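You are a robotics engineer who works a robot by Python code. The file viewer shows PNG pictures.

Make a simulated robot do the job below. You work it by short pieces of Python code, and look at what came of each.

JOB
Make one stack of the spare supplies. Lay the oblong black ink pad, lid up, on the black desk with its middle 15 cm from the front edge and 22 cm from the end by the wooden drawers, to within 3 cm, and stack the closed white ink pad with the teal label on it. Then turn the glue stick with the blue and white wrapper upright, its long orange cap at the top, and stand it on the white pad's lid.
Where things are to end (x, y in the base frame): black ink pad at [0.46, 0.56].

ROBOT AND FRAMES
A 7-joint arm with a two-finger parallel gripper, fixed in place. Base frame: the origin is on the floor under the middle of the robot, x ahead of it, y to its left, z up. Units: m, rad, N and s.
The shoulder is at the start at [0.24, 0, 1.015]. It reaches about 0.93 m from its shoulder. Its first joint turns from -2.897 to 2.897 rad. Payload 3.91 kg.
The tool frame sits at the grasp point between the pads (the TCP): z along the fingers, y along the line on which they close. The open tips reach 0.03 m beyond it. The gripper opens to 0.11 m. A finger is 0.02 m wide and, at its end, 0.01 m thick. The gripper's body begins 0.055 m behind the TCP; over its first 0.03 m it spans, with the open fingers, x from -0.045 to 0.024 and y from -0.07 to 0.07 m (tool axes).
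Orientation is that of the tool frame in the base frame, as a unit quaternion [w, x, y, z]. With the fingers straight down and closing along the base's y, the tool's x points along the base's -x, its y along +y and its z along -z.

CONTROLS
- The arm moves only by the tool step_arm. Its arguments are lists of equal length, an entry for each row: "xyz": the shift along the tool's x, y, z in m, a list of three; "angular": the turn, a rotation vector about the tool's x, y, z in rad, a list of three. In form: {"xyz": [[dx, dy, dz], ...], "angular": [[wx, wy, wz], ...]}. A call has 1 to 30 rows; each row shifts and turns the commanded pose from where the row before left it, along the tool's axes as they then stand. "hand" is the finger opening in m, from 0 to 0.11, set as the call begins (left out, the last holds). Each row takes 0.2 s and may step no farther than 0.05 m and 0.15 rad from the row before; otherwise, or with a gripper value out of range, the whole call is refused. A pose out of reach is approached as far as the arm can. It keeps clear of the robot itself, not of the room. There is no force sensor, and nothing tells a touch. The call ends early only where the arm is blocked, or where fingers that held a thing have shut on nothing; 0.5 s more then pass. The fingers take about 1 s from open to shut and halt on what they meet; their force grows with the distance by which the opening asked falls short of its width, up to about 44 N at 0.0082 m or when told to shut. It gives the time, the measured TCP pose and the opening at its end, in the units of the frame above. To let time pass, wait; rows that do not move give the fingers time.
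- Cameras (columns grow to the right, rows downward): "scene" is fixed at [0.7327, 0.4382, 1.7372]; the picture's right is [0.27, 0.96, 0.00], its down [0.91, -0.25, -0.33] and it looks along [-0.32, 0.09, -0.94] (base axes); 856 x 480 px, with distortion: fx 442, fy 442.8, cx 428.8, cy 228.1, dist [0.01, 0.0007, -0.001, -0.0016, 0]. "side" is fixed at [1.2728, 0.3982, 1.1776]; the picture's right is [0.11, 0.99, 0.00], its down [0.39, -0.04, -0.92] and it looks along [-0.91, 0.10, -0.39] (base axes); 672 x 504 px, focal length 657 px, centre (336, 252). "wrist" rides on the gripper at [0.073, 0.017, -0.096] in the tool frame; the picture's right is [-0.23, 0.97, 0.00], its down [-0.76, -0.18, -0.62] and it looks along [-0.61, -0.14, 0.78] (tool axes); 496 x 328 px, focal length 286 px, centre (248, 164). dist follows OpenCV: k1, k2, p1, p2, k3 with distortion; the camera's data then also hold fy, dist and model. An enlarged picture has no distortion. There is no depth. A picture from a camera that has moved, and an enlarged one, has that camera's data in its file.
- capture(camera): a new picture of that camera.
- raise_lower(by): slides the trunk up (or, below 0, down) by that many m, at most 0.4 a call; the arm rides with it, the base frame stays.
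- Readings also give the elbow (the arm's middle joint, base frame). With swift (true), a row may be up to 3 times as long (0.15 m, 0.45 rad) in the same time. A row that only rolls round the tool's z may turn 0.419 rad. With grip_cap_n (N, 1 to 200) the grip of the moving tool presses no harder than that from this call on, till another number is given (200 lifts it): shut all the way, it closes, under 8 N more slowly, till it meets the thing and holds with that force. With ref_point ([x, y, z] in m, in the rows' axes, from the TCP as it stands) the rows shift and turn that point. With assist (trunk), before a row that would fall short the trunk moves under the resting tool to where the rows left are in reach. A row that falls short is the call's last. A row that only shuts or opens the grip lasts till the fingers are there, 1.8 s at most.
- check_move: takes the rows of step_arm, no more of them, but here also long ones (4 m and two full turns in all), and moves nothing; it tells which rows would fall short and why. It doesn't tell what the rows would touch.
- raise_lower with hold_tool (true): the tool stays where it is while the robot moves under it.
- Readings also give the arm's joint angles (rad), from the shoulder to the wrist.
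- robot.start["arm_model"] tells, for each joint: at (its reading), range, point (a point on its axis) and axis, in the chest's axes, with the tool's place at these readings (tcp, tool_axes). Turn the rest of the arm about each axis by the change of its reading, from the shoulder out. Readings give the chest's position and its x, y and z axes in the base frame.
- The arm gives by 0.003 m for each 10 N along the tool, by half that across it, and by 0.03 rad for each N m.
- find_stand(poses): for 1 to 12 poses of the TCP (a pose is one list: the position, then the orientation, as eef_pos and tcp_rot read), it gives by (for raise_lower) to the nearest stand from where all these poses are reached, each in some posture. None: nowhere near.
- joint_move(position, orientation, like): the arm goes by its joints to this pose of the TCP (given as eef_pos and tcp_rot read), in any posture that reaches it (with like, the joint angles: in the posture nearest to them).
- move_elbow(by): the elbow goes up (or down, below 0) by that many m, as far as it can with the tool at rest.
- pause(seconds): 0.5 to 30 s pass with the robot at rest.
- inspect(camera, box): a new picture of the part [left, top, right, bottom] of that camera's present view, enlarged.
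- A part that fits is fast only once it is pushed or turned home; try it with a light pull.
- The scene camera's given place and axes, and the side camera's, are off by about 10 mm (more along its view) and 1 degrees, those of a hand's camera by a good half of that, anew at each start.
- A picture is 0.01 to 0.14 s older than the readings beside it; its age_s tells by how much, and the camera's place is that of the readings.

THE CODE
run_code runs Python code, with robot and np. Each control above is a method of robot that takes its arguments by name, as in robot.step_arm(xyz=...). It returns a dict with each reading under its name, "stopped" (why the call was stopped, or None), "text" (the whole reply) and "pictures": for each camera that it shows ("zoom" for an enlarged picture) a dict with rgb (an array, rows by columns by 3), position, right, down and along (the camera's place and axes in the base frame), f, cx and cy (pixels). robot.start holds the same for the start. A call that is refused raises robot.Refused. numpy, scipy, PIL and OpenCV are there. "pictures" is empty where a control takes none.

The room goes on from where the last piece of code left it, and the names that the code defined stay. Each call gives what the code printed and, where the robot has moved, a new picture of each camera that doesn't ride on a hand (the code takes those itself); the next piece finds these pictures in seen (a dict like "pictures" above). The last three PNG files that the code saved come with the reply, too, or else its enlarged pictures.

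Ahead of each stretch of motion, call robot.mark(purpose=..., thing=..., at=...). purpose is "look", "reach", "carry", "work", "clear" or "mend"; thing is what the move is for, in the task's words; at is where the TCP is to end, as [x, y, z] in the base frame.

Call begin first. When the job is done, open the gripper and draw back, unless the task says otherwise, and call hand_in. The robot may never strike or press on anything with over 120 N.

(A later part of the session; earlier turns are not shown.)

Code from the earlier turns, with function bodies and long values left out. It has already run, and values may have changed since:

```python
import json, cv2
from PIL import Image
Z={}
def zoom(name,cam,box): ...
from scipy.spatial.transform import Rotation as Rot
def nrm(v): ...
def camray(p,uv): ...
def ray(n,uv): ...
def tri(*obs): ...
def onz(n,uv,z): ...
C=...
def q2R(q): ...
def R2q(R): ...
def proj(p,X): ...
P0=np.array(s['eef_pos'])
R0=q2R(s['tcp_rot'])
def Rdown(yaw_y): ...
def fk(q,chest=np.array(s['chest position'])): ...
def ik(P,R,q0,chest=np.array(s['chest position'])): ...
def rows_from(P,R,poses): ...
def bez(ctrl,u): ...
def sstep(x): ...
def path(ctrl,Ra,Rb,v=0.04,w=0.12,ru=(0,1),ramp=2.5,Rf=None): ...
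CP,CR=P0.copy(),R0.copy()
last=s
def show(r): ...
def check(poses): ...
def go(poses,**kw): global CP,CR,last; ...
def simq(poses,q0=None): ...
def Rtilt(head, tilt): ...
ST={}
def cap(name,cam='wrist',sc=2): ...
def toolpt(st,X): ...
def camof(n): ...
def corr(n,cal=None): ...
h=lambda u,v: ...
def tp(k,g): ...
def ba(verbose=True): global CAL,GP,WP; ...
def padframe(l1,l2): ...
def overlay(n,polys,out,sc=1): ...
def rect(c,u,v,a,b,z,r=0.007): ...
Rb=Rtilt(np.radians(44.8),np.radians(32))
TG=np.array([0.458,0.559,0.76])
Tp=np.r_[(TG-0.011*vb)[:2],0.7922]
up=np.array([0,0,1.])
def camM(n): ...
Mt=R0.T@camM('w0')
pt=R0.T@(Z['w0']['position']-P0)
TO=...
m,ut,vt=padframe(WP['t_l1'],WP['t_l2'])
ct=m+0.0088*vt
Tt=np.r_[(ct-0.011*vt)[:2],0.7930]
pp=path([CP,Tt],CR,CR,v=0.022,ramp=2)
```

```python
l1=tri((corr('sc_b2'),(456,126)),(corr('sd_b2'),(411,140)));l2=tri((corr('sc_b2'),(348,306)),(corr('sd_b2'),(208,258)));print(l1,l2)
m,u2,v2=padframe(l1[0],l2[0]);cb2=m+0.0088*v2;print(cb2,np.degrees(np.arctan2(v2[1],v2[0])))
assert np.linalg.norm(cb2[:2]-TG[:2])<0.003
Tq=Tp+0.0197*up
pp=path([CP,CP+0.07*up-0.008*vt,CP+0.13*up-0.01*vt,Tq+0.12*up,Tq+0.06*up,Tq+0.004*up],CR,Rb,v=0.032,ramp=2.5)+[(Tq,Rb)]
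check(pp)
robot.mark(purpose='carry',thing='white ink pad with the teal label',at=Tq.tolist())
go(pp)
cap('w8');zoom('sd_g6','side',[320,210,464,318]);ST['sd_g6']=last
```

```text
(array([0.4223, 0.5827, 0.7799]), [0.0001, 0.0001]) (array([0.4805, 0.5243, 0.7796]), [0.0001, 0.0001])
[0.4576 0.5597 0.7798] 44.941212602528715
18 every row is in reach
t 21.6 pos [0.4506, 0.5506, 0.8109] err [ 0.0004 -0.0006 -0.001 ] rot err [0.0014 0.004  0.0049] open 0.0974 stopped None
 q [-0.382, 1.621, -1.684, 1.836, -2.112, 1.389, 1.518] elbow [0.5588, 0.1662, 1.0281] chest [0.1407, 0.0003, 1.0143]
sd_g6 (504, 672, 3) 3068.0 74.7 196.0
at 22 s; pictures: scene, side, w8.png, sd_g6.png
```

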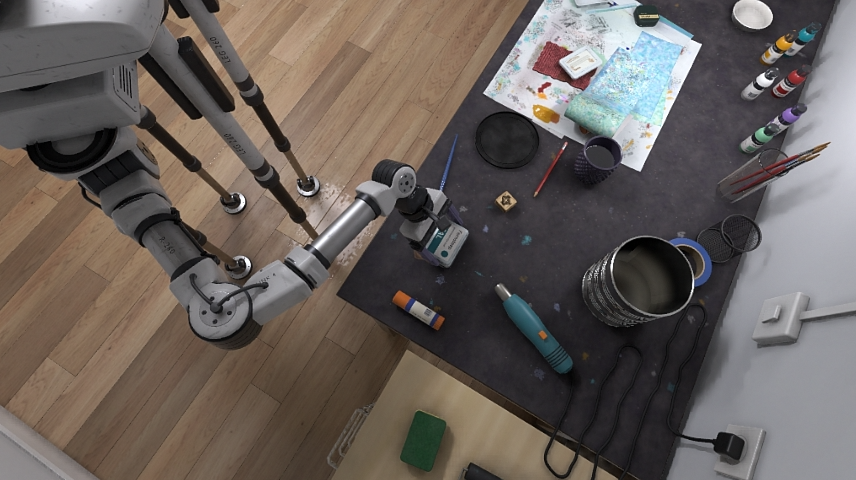

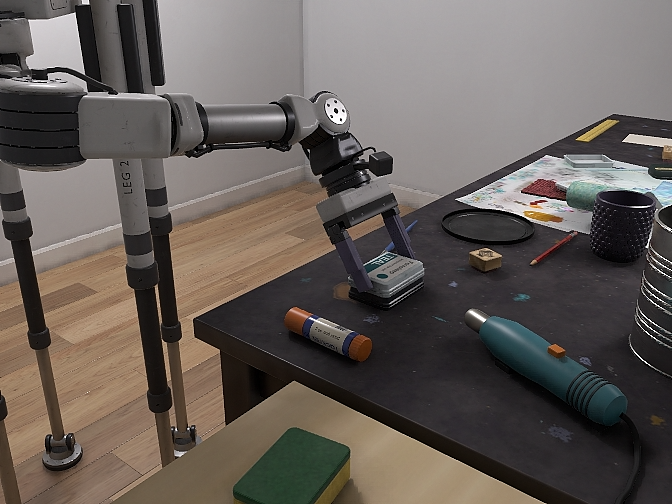

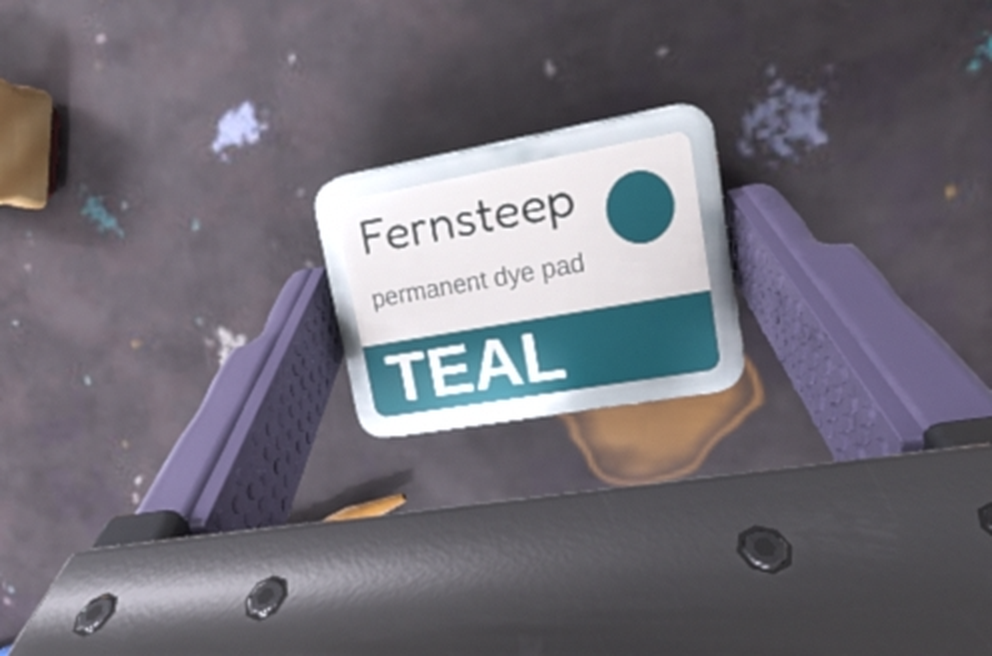

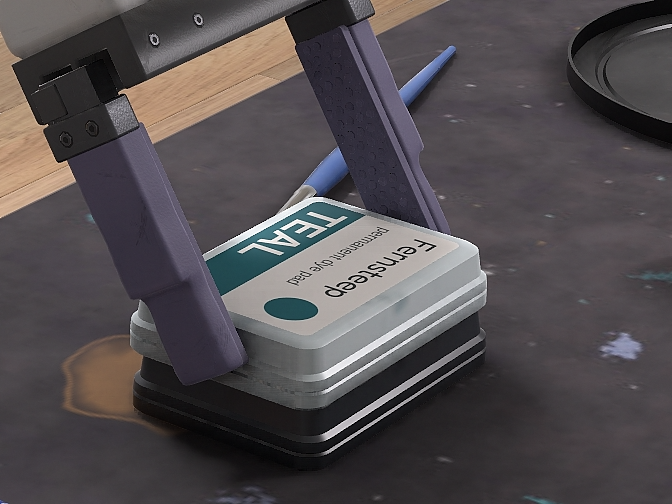

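```python
zoom('sc_glue2','scene',[348,270,490,350]);zoom('sd_glue2','side',[272,292,384,376])
zg=0.7745
e=[onz(corr('sc_glue2'),u,zg) for u in [(308,123),(267,190),(582,290),(541,361)]]
gc,gb=(e[0]+e[1])/2,(e[2]+e[3])/2;ga=nrm(gb-gc);Lg=np.linalg.norm(gb-gc);thg=np.arctan2(ga[1],ga[0])
print(gc,gb,Lg,np.degrees(thg),np.linalg.norm(e[0]-e[1]),np.linalg.norm(e[2]-e[3]))
print(tri((corr('sc_glue2'),(562,326)),(corr('sd_glue2'),(559,352))))
def circ(c,a,r):
    x=nrm(np.cross(a,[0.1,0.2,1.]));y=np.cross(a,x);return [c+r*(x*np.cos(t)+y*np.sin(t)) for t in np.linspace(0,2*np.pi,40)]
pl=[(circ(gc,ga,.015),(0,255,0)),(circ(gb,ga,.015),(0,255,0))]
overlay('sc_glue2',pl,'o1.png');overlay('sd_glue2',pl,'o2.png')
A=np.radians(45);Rg=Rtilt(thg,A)
Gg=gb-0.055*ga;Tg=Gg-0.0222*Rg[:,2];print(Gg,Tg)
q=np.array(last['joint angles']);qg,er=ik(Tg,Rg,q);print(qg,er)
for hd in (-20,-10,0,10,20):
    Rr=Rtilt(np.radians(hd),A-np.pi/2);Tr=np.r_[cb2[:2],0.80+0.055]-0.0222*Rr[:,2]
    pp=path([Tg,Tg+0.12*up,Tr+0.12*up,Tr+0.07*up,Tr+0.02*up],Rg,Rr,v=0.03,w=0.12,ru=(0.08,0.9))
    q=qg
    em=0;m4=9
    for p,r in pp: q,er=ik(p,r,q);em=max(em,er);m4=min(m4,q[3])
    print(hd,len(pp),q,em,m4,fk(q)[2][3],fk(q)[2][5])
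```

```text
sc_glue2 (479, 856, 3) 2649.0 486.1 -250.5
sd_glue2 (504, 672, 3) 3944.5 384.0 -240.0
[0.5453 0.4215 0.7745] [0.6288 0.5019 0.7745] 0.11596319362547741 43.901928305770575 0.028351237854486448 0.02897607519101792
(array([0.6289, 0.5021, 0.773 ]), [0.0, 0.0])
[0.5892 0.4638 0.7745] [0.5779 0.4529 0.7902]
[ 0.0272  1.6127 -1.8136  2.0658 -2.463   1.1993  1.5321] 0.0001443081158317136
-20 21 [-0.3472  1.3952 -1.2618  1.2522 -1.1032  1.5177  1.9589] 4.2500120239324393e-05 1.2465687490154327 [0.5638 0.1534 0.9622] [0.6086 0.5048 1.0356]
-10 21 [-0.4319  1.4328 -1.2767  1.0983 -1.0473  1.6466  1.7701] 4.54380537838758e-05 1.092658419087808 [0.5512 0.1811 0.9751] [0.6159 0.5318 1.0356]
0 20 [-0.53    1.471  -1.2973  0.9292 -1.019   1.7834  1.5803] 4.9906813165455584e-05 0.9235450451212192 [0.5329 0.2114 0.9881] [0.6183 0.5597 1.0356]
10 20 [-0.6453  1.5102 -1.3261  0.7352 -1.0206  1.9253  1.3764] 5.2063485704958816e-05 0.7284037750876777 [0.5071 0.2443 1.0012] [0.6159 0.5876 1.0356]
20 19 [-0.8073  1.6816 -1.9114  0.4741 -0.5661  1.9817  1.0269] 0.0031612948240953473 0.47023696383658864 [0.4645 0.283  1.0426] [0.6086 0.6147 1.0356]
at 22 s; pictures: sd_glue2.png, o1.png, o2.png
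```

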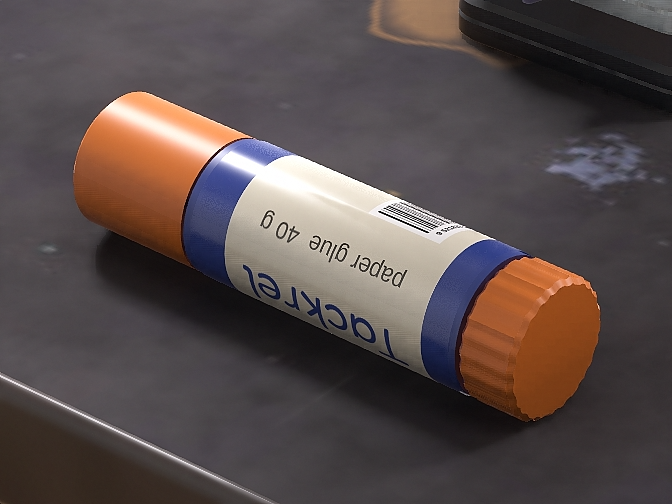

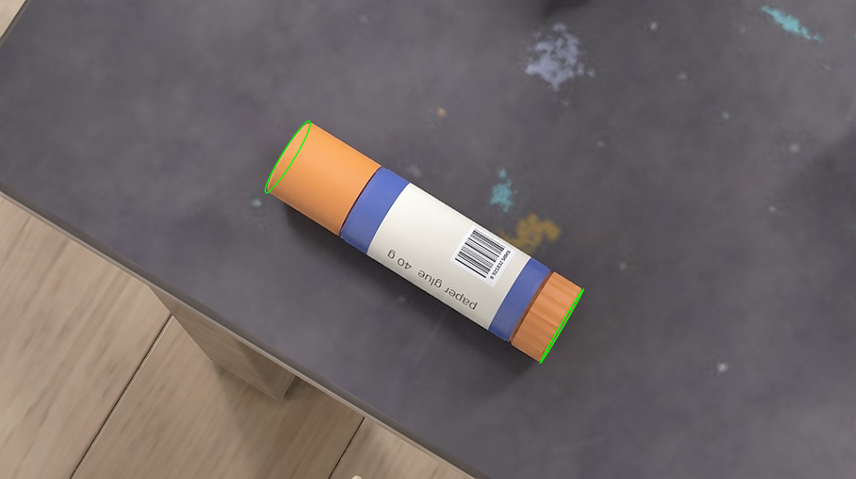

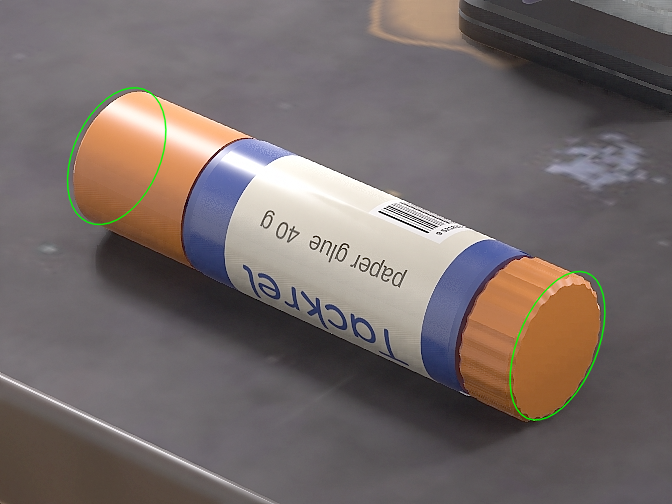

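```python
Hg=Tg-0.06*Rg[:,2]+0.015*up
pp=path([CP,CP+0.06*up,CP+0.11*up,Hg+0.07*up-0.02*Rg[:,2],Hg],CR,Rg,v=0.034,ramp=2.5,ru=(0.15,0.95))
check(pp+[(Tg,Rg)])
for p,r in pp: print(p)
robot.mark(purpose='clear',thing='white ink pad with the teal label',at=CP.tolist())
go([(CP,CR)],hand=0.11)
robot.mark(purpose='reach',thing='glue stick',at=Tg.tolist())
go(pp)
cap('w9');zoom('sd_t2','side',[330,235,442,319]);zoom('sc_t2','scene',[376,205,518,285])
```

```text
11 every row is in reach
[0.4502 0.5512 0.8187]
[0.4507 0.5504 0.839 ]
[0.4556 0.5428 0.8696]
[0.4686 0.5229 0.893 ]
[0.4863 0.4965 0.9039]
[0.5056 0.469  0.9045]
[0.5249 0.4433 0.8946]
[0.5405 0.4262 0.8731]
[0.5463 0.423  0.8542]
[0.5473 0.4235 0.8476]
t 22.4 pos [0.4493, 0.551, 0.8101] err [-0.0009 -0.0002 -0.0018] rot err [0.0014 0.004  0.0049] open 0.1101 stopped None
 q [-0.384, 1.62, -1.686, 1.836, -2.114, 1.389, 1.518] elbow [0.5588, 0.1662, 1.0281] chest [0.1407, 0.0003, 1.0143]
t 24.8 pos [0.5467, 0.4231, 0.8478] err [-0.0006 -0.0004  0.0002] rot err [-0.0036  0.0005  0.0023] open 0.1101 stopped None
 q [0.093, 1.679, -1.689, 2.224, -2.353, 1.307, 1.532] elbow [0.6002, 0.0016, 1.0474] chest [0.1407, 0.0003, 1.0143]
sd_t2 (504, 672, 3) 3944.5 36.0 102.0
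sc_t2 (479, 856, 3) 2651.8 318.4 138.1
at 25 s; pictures: scene, side, w9.png, sd_t2.png, sc_t2.png
```

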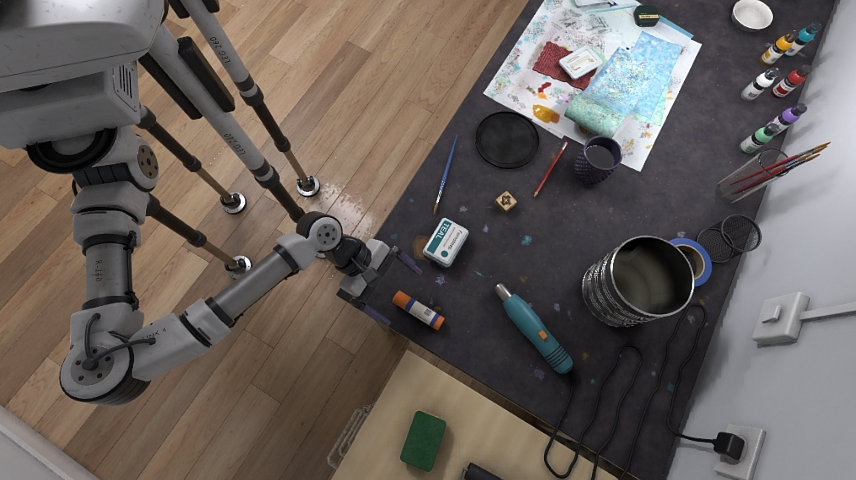

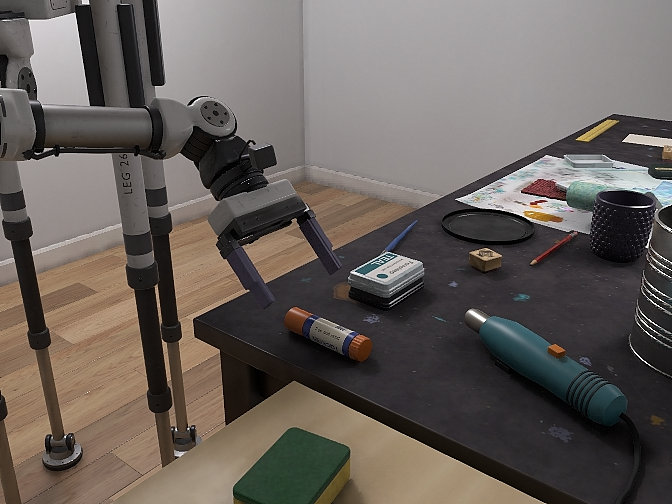

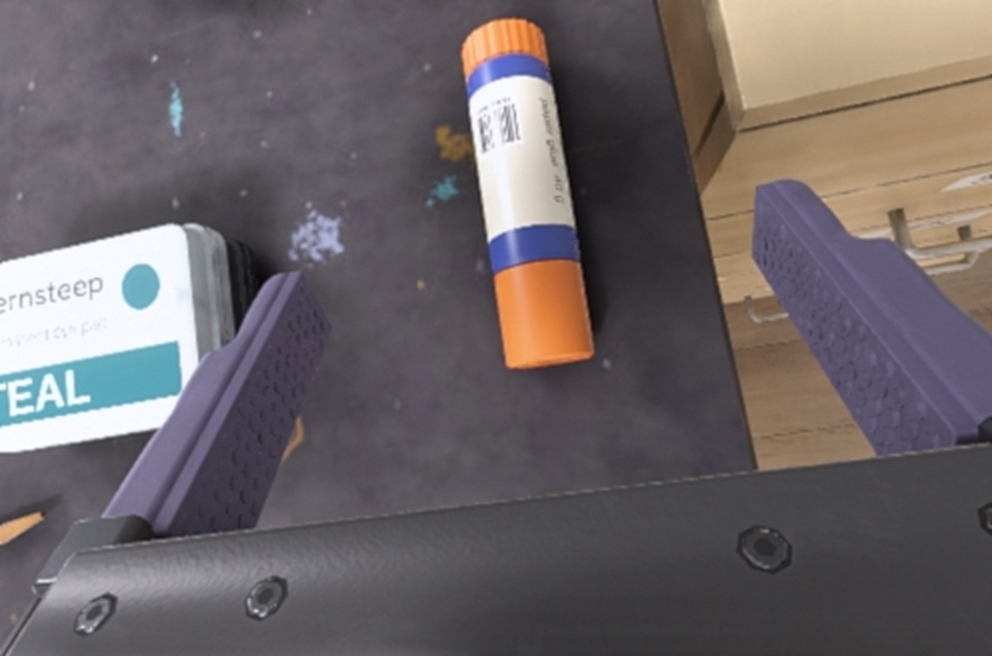

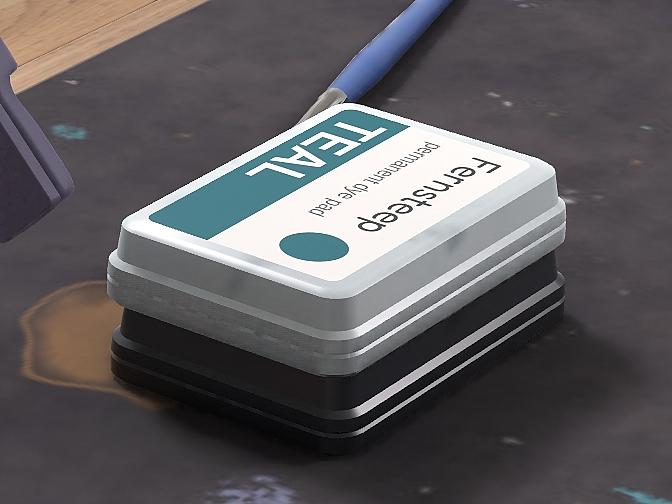

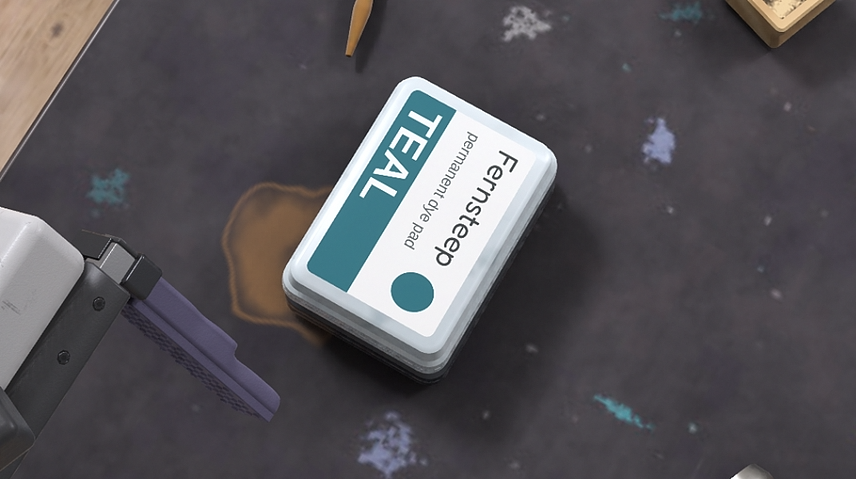

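```python
l1=tri((corr('sc_t2'),(457,109)),(corr('sd_t2'),(411,125)));l2=tri((corr('sc_t2'),(346,293)),(corr('sd_t2'),(205,240)));print(l1,l2)
m,u2,v2=padframe(l1[0],l2[0]);ct2=m+0.0088*v2;print('teal',ct2)
gn=np.cross(up,ga)
ee=[(onz(corr('w9'),h(*a),.774)+onz(corr('w9'),h(*b),.774))/2 for a,b in [((461,50),(545,35)),((505,367),(594,355))]]
print([( (x-gb)@ga,(x-gb)@gn) for x in ee])
assert max(abs((x-gb)@gn) for x in ee)<0.003
pp=path([CP,Tg-0.02*Rg[:,2]+0.008*up,Tg],CR,CR,v=0.022,ramp=2)
go(pp,hand=0.055)
cap('w10');zoom('sd_g7','side',[250,270,394,378])
```

```text
(array([0.4224, 0.5818, 0.7998]), [0.0, 0.0]) (array([0.4808, 0.5232, 0.7993]), [0.0001, 0.0001])
teal [0.4579 0.5587 0.7995]
[(np.float64(0.0009711679420497104), np.float64(-0.0017020309361904602)), (np.float64(-0.11653661225989118), np.float64(-0.001004158859817597))]
t 26.5 pos [0.5776, 0.4523, 0.7894] err [-0.0003 -0.0006 -0.0008] rot err [-0.0029  0.0008  0.0006] open 0.082 stopped None
 q [0.028, 1.595, -1.801, 2.061, -2.463, 1.211, 1.513] elbow [0.6007, 0.0235, 1.0113] chest [0.1407, 0.0003, 1.0143]
sd_g7 (504, 672, 3) 3068.0 401.3 -84.0
at 28 s; pictures: scene, side, w10.png, sd_g7.png
```

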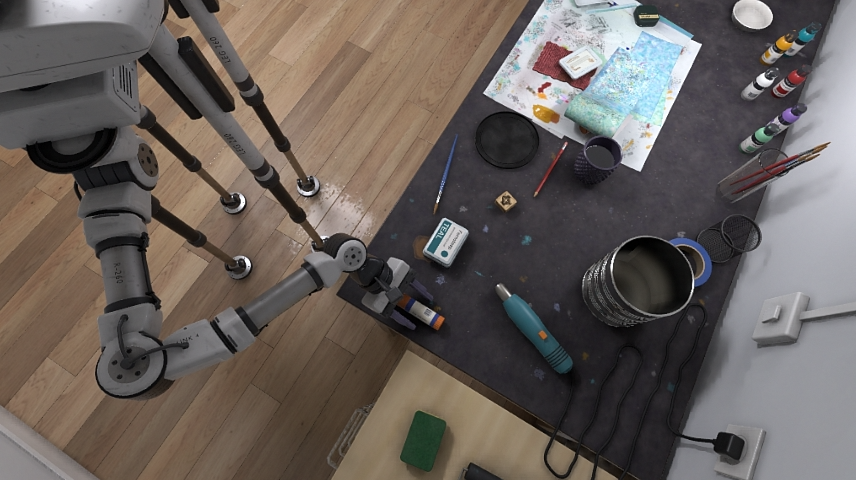

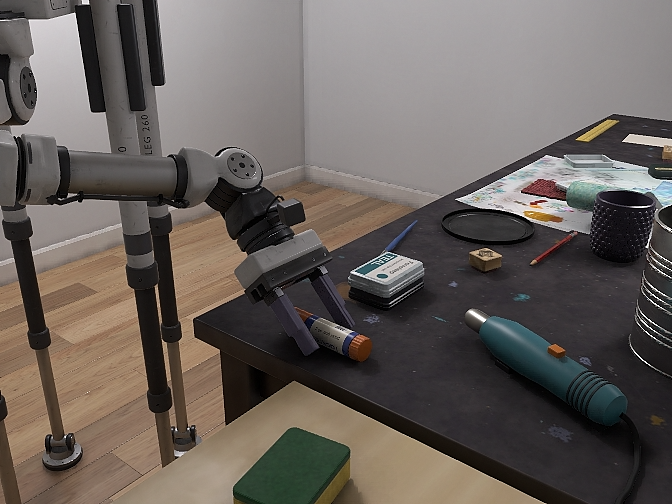

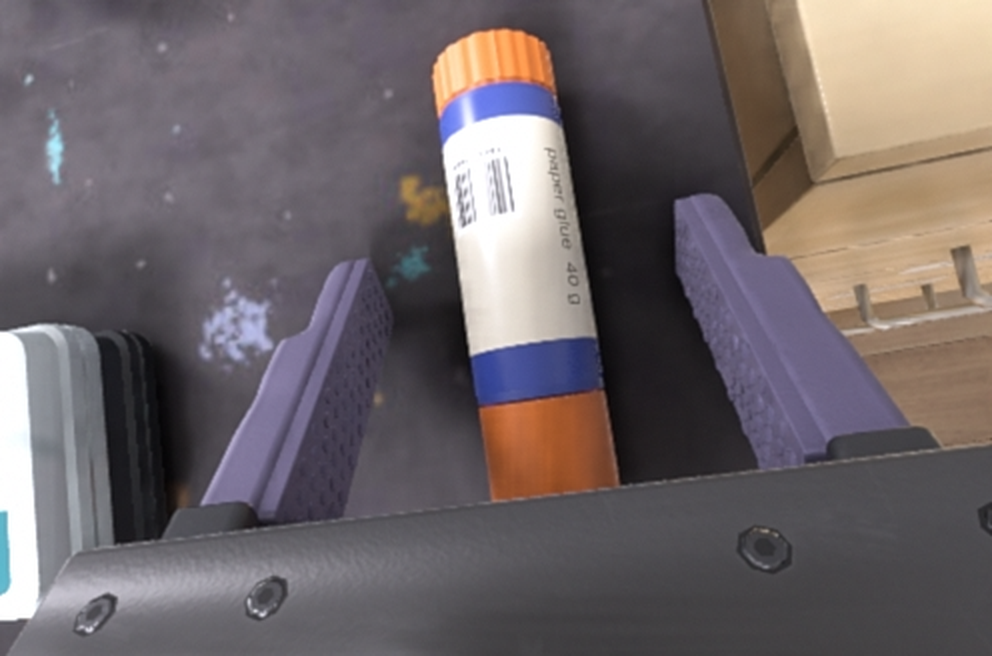

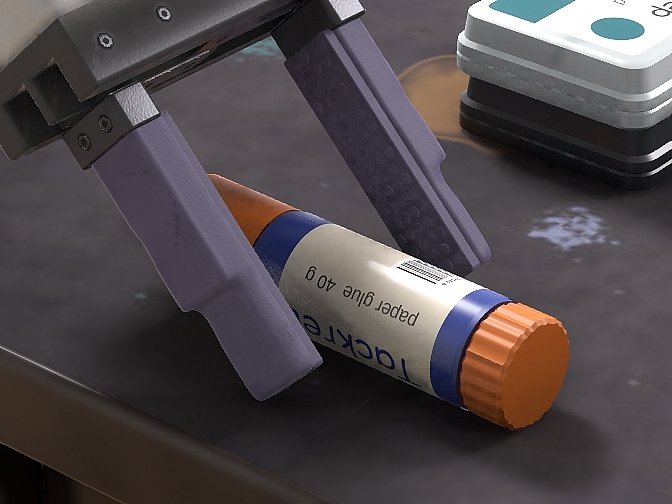

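```python
go([(CP,CR)],hand=0.0,grip_cap_n=22)
cap('w11');zoom('sd_g8','side',[250,270,394,378]);zoom('sc_g8','scene',[348,270,490,350])
Rr=Rtilt(np.radians(-10),A-np.pi/2)
base_t=Rg.T@(np.r_[gb[:2],0.7738]+0.0003*ga-np.array([0.5777,0.4526,0.7895]));base_t[1]=0;print(base_t)
Tr=np.r_[ct2[:2],0.7996]-Rr@base_t;print(Tr)
pp=path([Tg,Tg+0.13*up,Tr+0.10*up+[0.01,-0.01,0],Tr+0.07*up,Tr+0.012*up],Rg,Rr,v=0.028,w=0.115,ru=(0.06,0.88))
check(pp+[(Tr,Rr)])
for p,r in pp: print(p,'base',p+r@base_t,'cam',p+r@np.array([.073,.017,-.096]))
```

```text
t 29.1 pos [0.5776, 0.4523, 0.7893] err [-0.0003 -0.0006 -0.0009] rot err [-0.0012  0.0015  0.0013] open 0.0277 stopped None
 q [0.028, 1.593, -1.801, 2.061, -2.464, 1.211, 1.513] elbow [0.6007, 0.0235, 1.0113] chest [0.1407, 0.0003, 1.0143]
sd_g8 (504, 672, 3) 3068.0 401.3 -84.0
sc_g8 (479, 856, 3) 2649.0 486.1 -250.5
[0.0393 0.     0.0615]
[0.4733 0.556  0.8709]
23 every row is in reach
[0.5778 0.4529 0.7956] base [0.6292 0.5024 0.7799] cam [0.5779 0.4294 0.9151]
[0.5769 0.4539 0.8117] base [0.6283 0.5033 0.796 ] cam [0.5769 0.4303 0.9312]
[0.5731 0.4576 0.8364] base [0.6246 0.5067 0.8201] cam [0.5742 0.4344 0.956 ]
[0.5662 0.4644 0.8611] base [0.6179 0.512  0.8412] cam [0.5731 0.4431 0.9808]
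[0.5573 0.4731 0.8819] base [0.6089 0.5178 0.856 ] cam [0.5744 0.4546 1.0011]
[0.5494 0.4809 0.8958] base [0.6002 0.5224 0.8638] cam [0.577  0.4648 1.0134]
[0.5422 0.488  0.9062] base [0.5915 0.5262 0.8682] cam [0.5802 0.4738 1.021 ]
[0.5355 0.4946 0.9143] base [0.5825 0.5295 0.8706] cam [0.5837 0.4818 1.0254]
[0.5291 0.5009 0.9207] base [0.5732 0.5324 0.8717] cam [0.5871 0.4888 1.0271]
[0.5231 0.5068 0.9259] base [0.5636 0.5349 0.872 ] cam [0.5904 0.495  1.0267]
[0.5173 0.5125 0.9299] base [0.5537 0.5372 0.8716] cam [0.5934 0.5002 1.0242]
[0.5118 0.5179 0.933 ] base [0.5435 0.5394 0.8708] cam [0.596  0.5047 1.02  ]
[0.5066 0.5231 0.9352] base [0.533  0.5414 0.8696] cam [0.598  0.5083 1.0143]
[0.5015 0.5281 0.9364] base [0.5224 0.5434 0.8681] cam [0.5993 0.5112 1.007 ]
[0.4966 0.5329 0.9368] base [0.5115 0.5453 0.8664] cam [0.5999 0.5134 0.9983]
[0.492  0.5375 0.9361] base [0.5006 0.5473 0.8643] cam [0.5997 0.5149 0.9882]
[0.4875 0.542  0.9342] base [0.4896 0.5494 0.8616] cam [0.5986 0.5157 0.9765]
[0.4831 0.5463 0.9305] base [0.4786 0.5517 0.8578] cam [0.5965 0.5161 0.9629]
[0.4787 0.5507 0.9234] base [0.4674 0.5544 0.8513] cam [0.5932 0.5161 0.9459]
[0.4742 0.5551 0.9039] base [0.4587 0.5579 0.8326] cam [0.5889 0.5176 0.9202]
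[0.4734 0.5559 0.8881] base [0.4579 0.5587 0.8168] cam [0.5881 0.5184 0.9044]
[0.4733 0.556  0.8829] base [0.4579 0.5587 0.8116] cam [0.5881 0.5185 0.8992]
at 29 s; pictures: scene, side, w11.png, sd_g8.png, sc_g8.png
```

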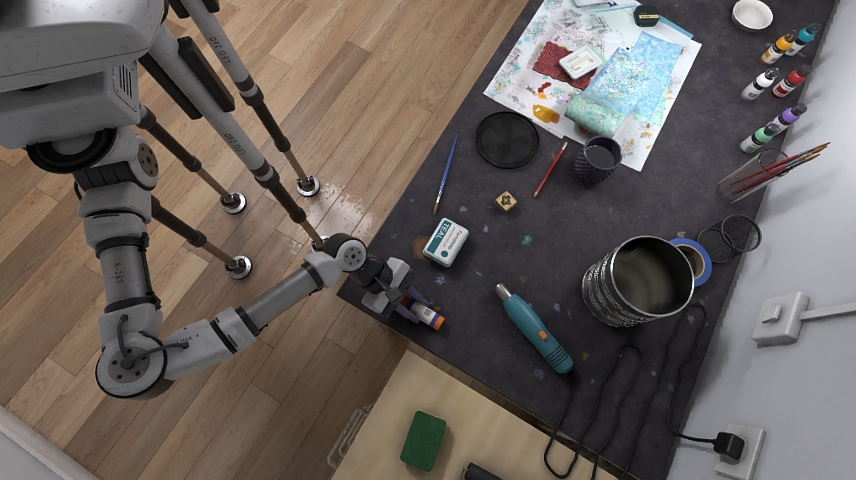

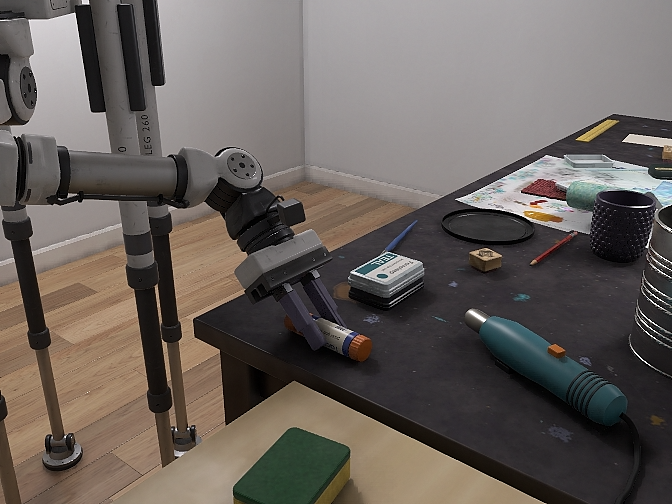

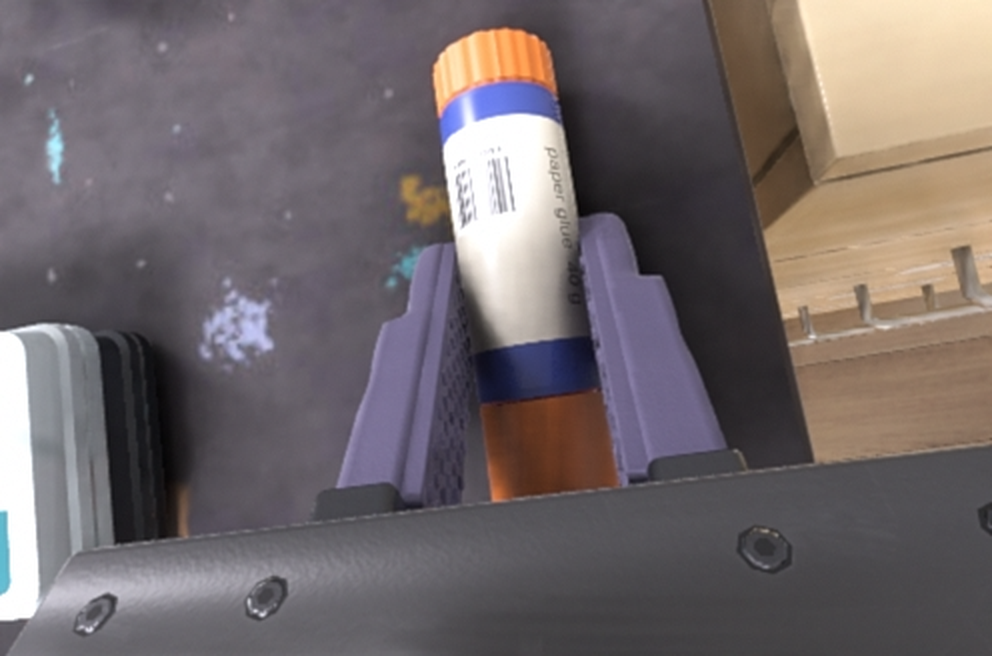

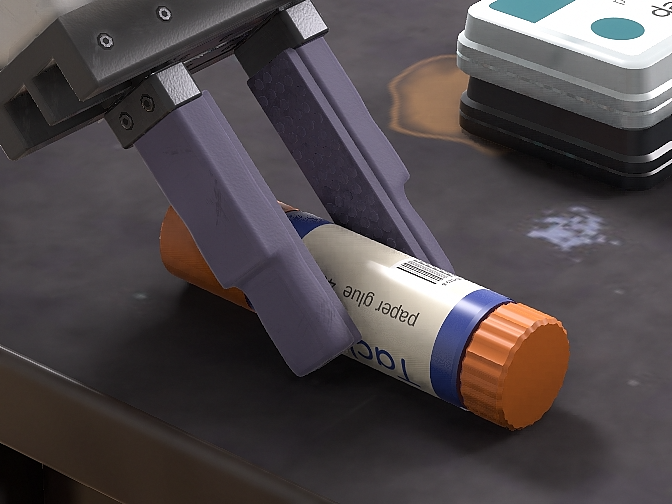

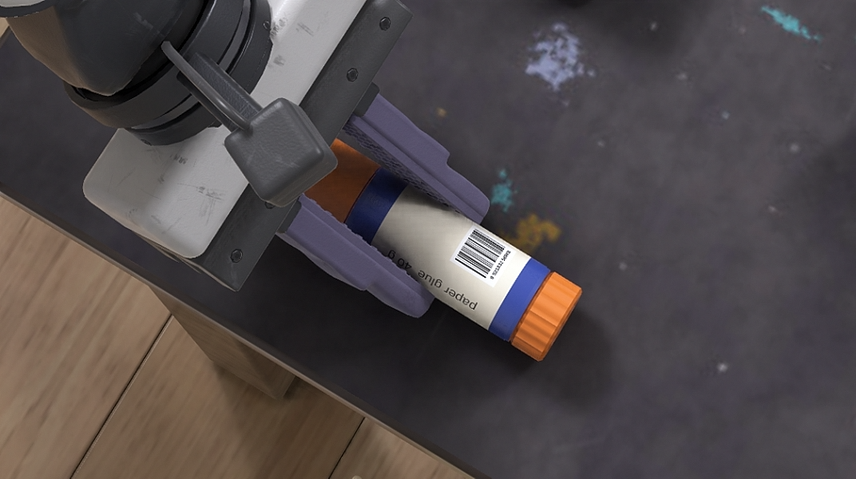

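```python
robot.mark(purpose='carry',thing='glue stick',at=Tr.tolist())
go(pp)
cap('w12');zoom('sd_g9','side',[300,165,480,300]);zoom('sc_g9','scene',[380,185,522,265])
bb=CP+CR@base_t
pl=[(circ(bb,up,.0145),(0,255,0)),(circ(bb+Lg*up,up,.0145),(0,255,0))]
overlay('sd_g9',pl,'o1.png',1.6);overlay('sc_g9',pl,'o2.png',1.2)
import os
os.remove('sd_g9.png');os.remove('sc_g9.png')
```

```text
t 33.9 pos [0.4728, 0.5559, 0.8811] err [-0.0005 -0.0001 -0.0018] rot err [ 0.0037  0.0032 -0.0002] open 0.0277 stopped None
 q [-0.424, 1.433, -1.307, 1.103, -1.031, 1.623, 1.754] elbow [0.5522, 0.1759, 0.9737] chest [0.1407, 0.0003, 1.0142]
sd_g9 (504, 672, 3) 2454.4 134.4 324.8
sc_g9 (479, 856, 3) 2649.0 294.6 257.8
at 34 s; pictures: scene, side, w12.png, o1.png, o2.png
```

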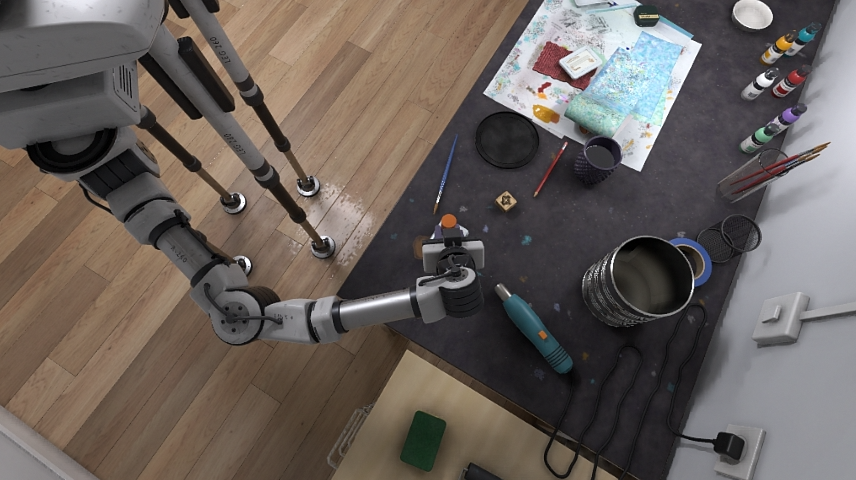

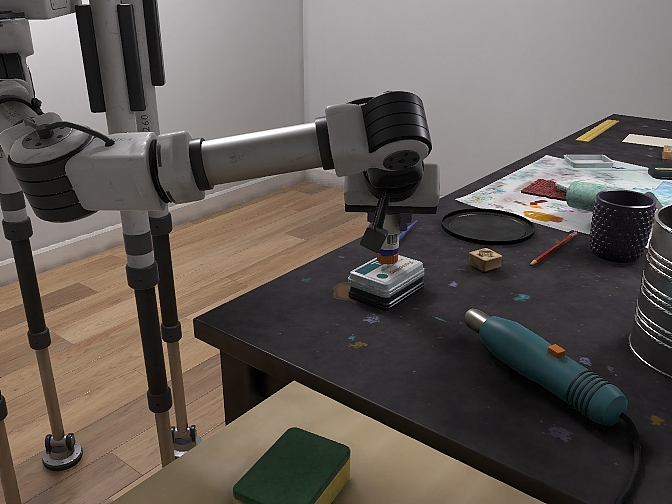

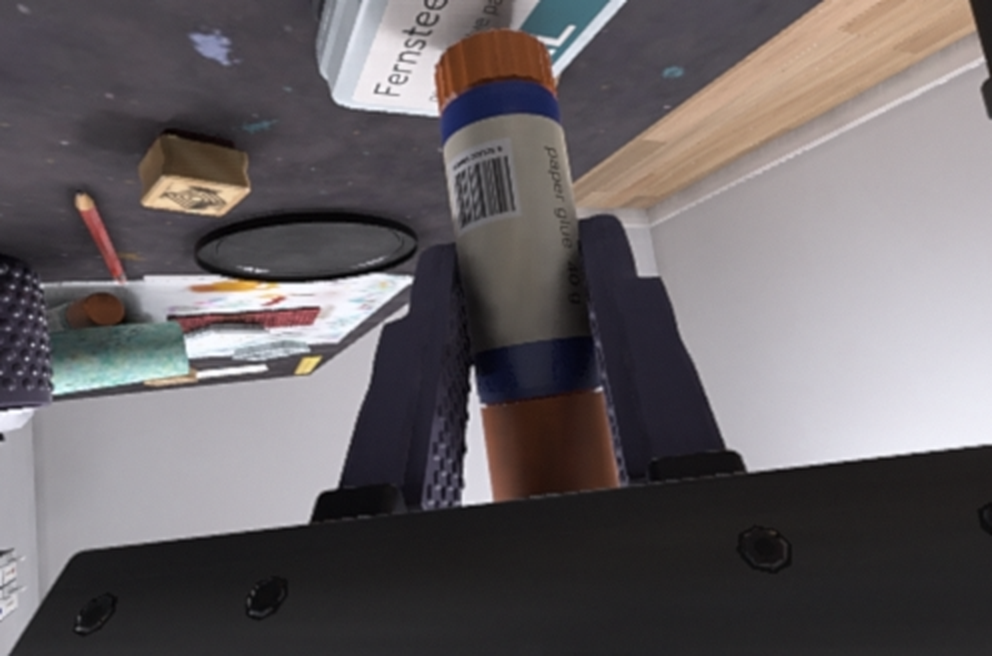

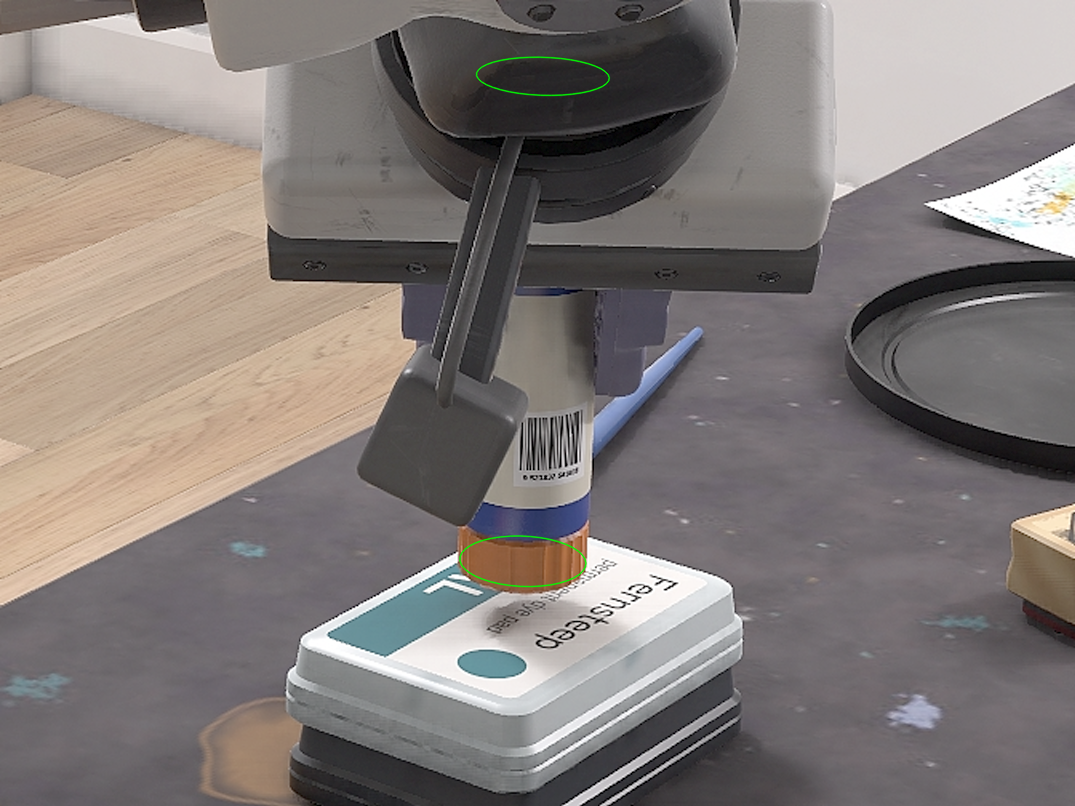

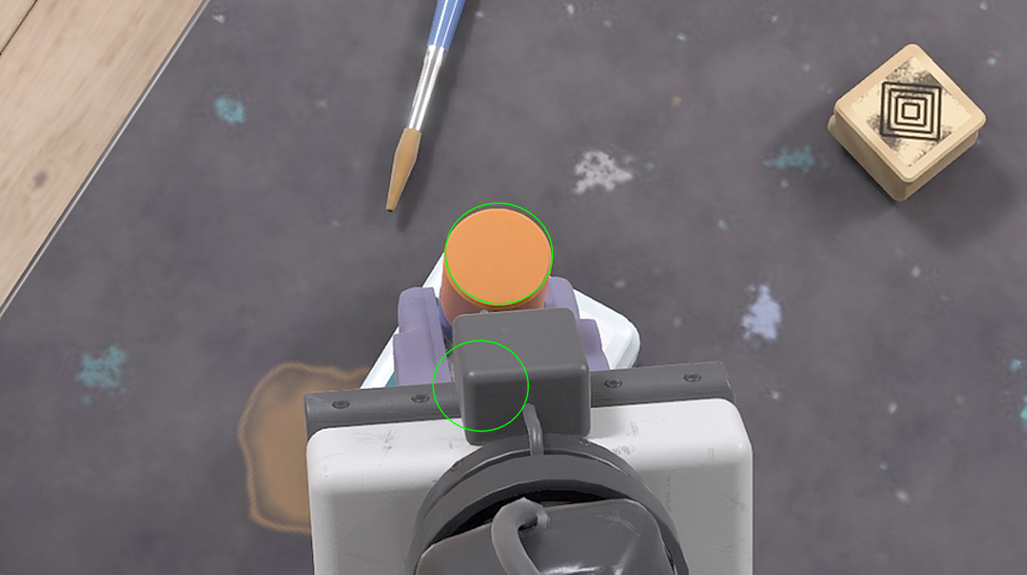

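```python
Te=CP-0.0108*up
robot.mark(purpose='carry',thing='glue stick',at=Te.tolist())
go([(CP-0.005*up,CR),(CP-0.009*up,CR),(Te,CR)])
cap('w13');zoom('sd_g10','side',[330,228,442,312])
bb=np.r_[ct2[:2],0.7996]
overlay('sd_g10',[(circ(bb,up,.0145),(0,255,0))],'o1.png',1.5)
```

```text
t 34.8 pos [0.4738, 0.5554, 0.8694] err [ 0.0005 -0.0006 -0.0027] rot err [ 0.0027 -0.0004 -0.0022] open 0.0277 stopped None
 q [-0.422, 1.419, -1.316, 1.105, -1.038, 1.614, 1.744] elbow [0.5514, 0.1804, 0.9701] chest [0.1407, 0.0003, 1.0142]
sd_g10 (504, 672, 3) 3944.5 36.0 144.0
at 35 s; pictures: scene, side, w13.png, sd_g10.png, o1.png
```

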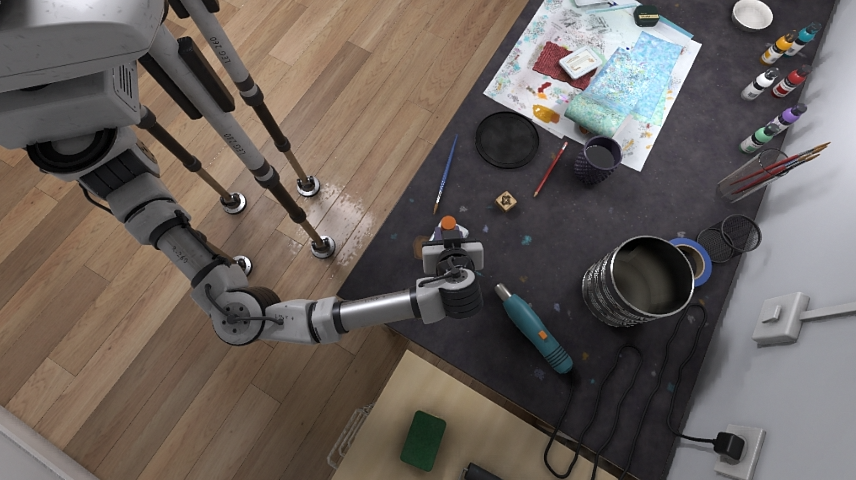

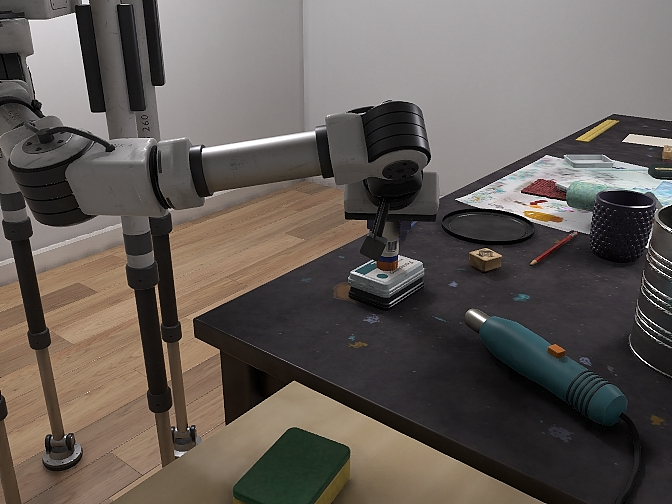

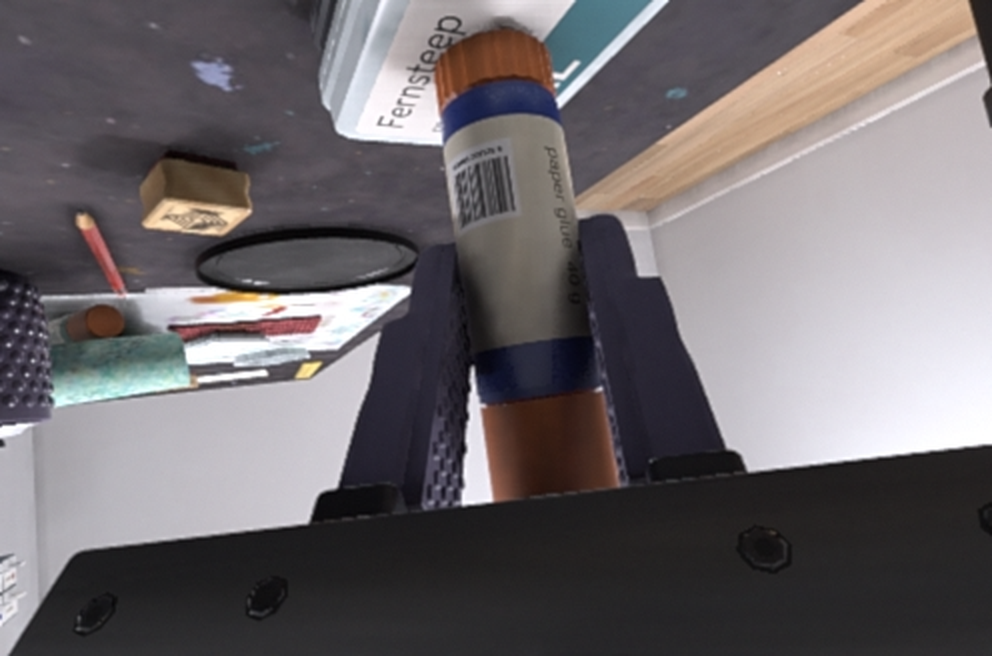

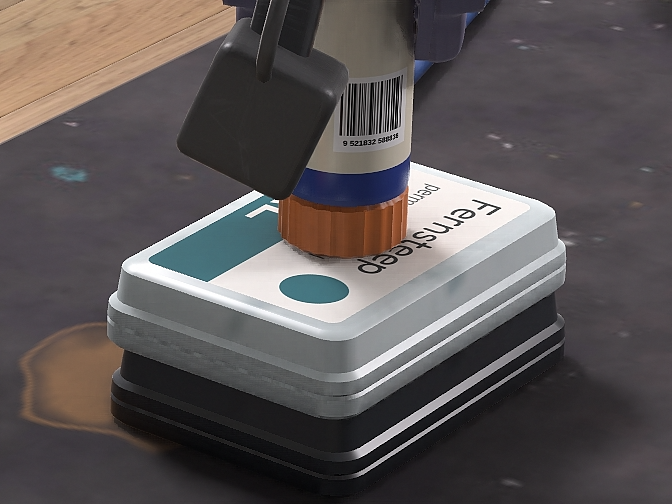

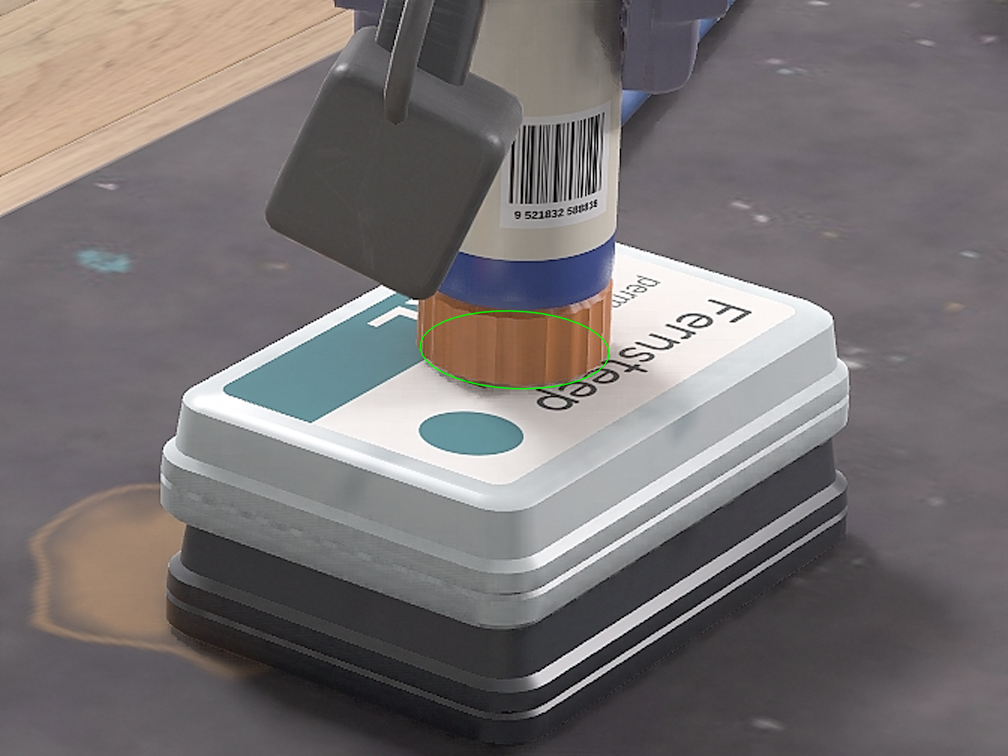

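```python
End=CP-0.13*CR[:,2]+np.array([-0.005,-0.035,0.02])
pp=path([CP,CP-0.07*CR[:,2],CP-0.115*CR[:,2],End],CR,CR,v=0.03,ramp=2.5)
check(pp)
robot.mark(purpose='clear',thing='glue stick',at=End.tolist())
go([(CP,CR)],hand=0.085)
cap('w14')
```

```text
8 every row is in reach
t 36.0 pos [0.4738, 0.5554, 0.8695] err [ 0.0005 -0.0006 -0.0026] rot err [ 0.0027 -0.0004 -0.0022] open 0.0849 stopped None
 q [-0.422, 1.419, -1.316, 1.105, -1.038, 1.614, 1.744] elbow [0.5514, 0.1804, 0.9701] chest [0.1407, 0.0003, 1.0142]
at 36 s; pictures: scene, side, w14.png
```

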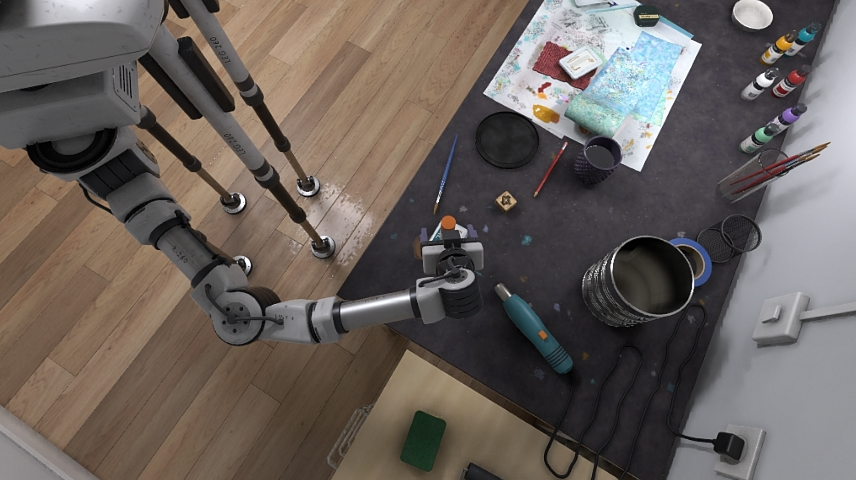

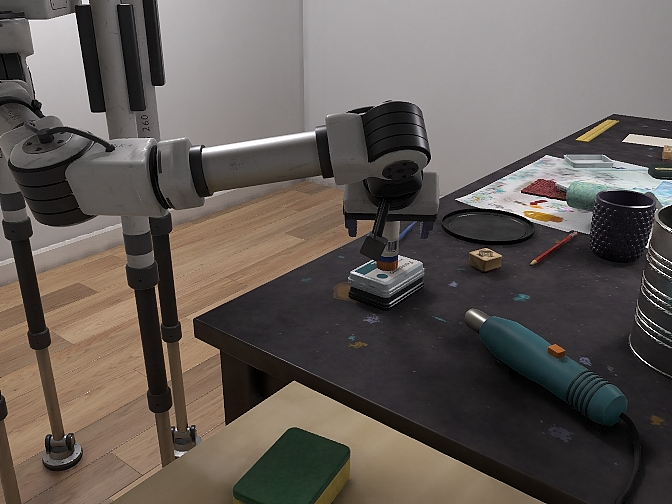

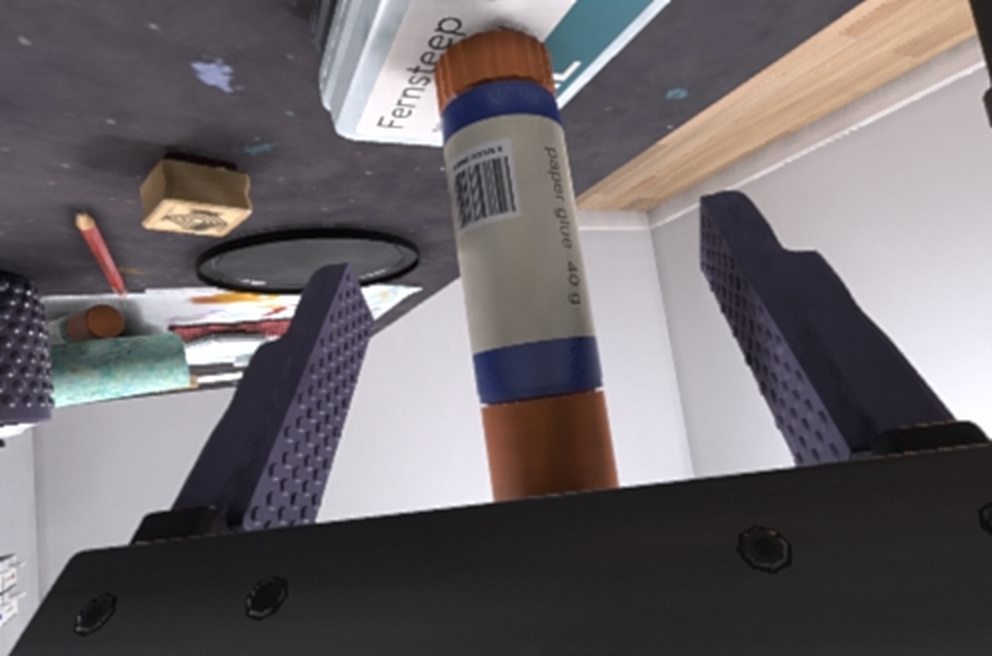

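```python
go(pp)
zoom('sd_f','side',[290,170,490,320]);zoom('sc_f','scene',[325,180,545,304])
cap('sc_end','scene',1)
d=np.abs(cv2.GaussianBlur(Z['sc_end']['rgb'],(3,3),0).astype(int)-cv2.GaussianBlur(Z['scene']['rgb'],(3,3),0)).max(2)
os.remove('sc_end.png');Image.fromarray(np.clip(d*3,0,255).astype(np.uint8)).save('diff.png')
p=corr('scene');c=onz(p,(337,294),.759);uf=nrm(onz(p,(528,0),.759)-c);ue=nrm(onz(p,(575,440),.759)-c)
print('from front',abs(np.cross(uf,cb2-c)[2]),'from end',abs(np.cross(ue,cb2-c)[2]),cb2)
```

```text
t 38.0 pos [0.5587, 0.5053, 0.9825] err [-0.0002  0.0003 -0.0015] rot err [ 0.0034 -0.0004 -0.0004] open 0.0849 stopped None
 q [-0.361, 1.593, -1.232, 0.93, -0.937, 1.855, 1.684] elbow [0.5626, 0.1597, 1.0338] chest [0.1407, 0.0003, 1.0142]
sd_f (504, 672, 3) 2208.9 154.6 275.5
sc_f (479, 856, 3) 1710.2 403.5 185.6
from front 0.15354160300439226 from end 0.21994883684155814 [0.4576 0.5597 0.7798]
at 38 s; pictures: scene, side, sd_f.png, sc_f.png, diff.png
```

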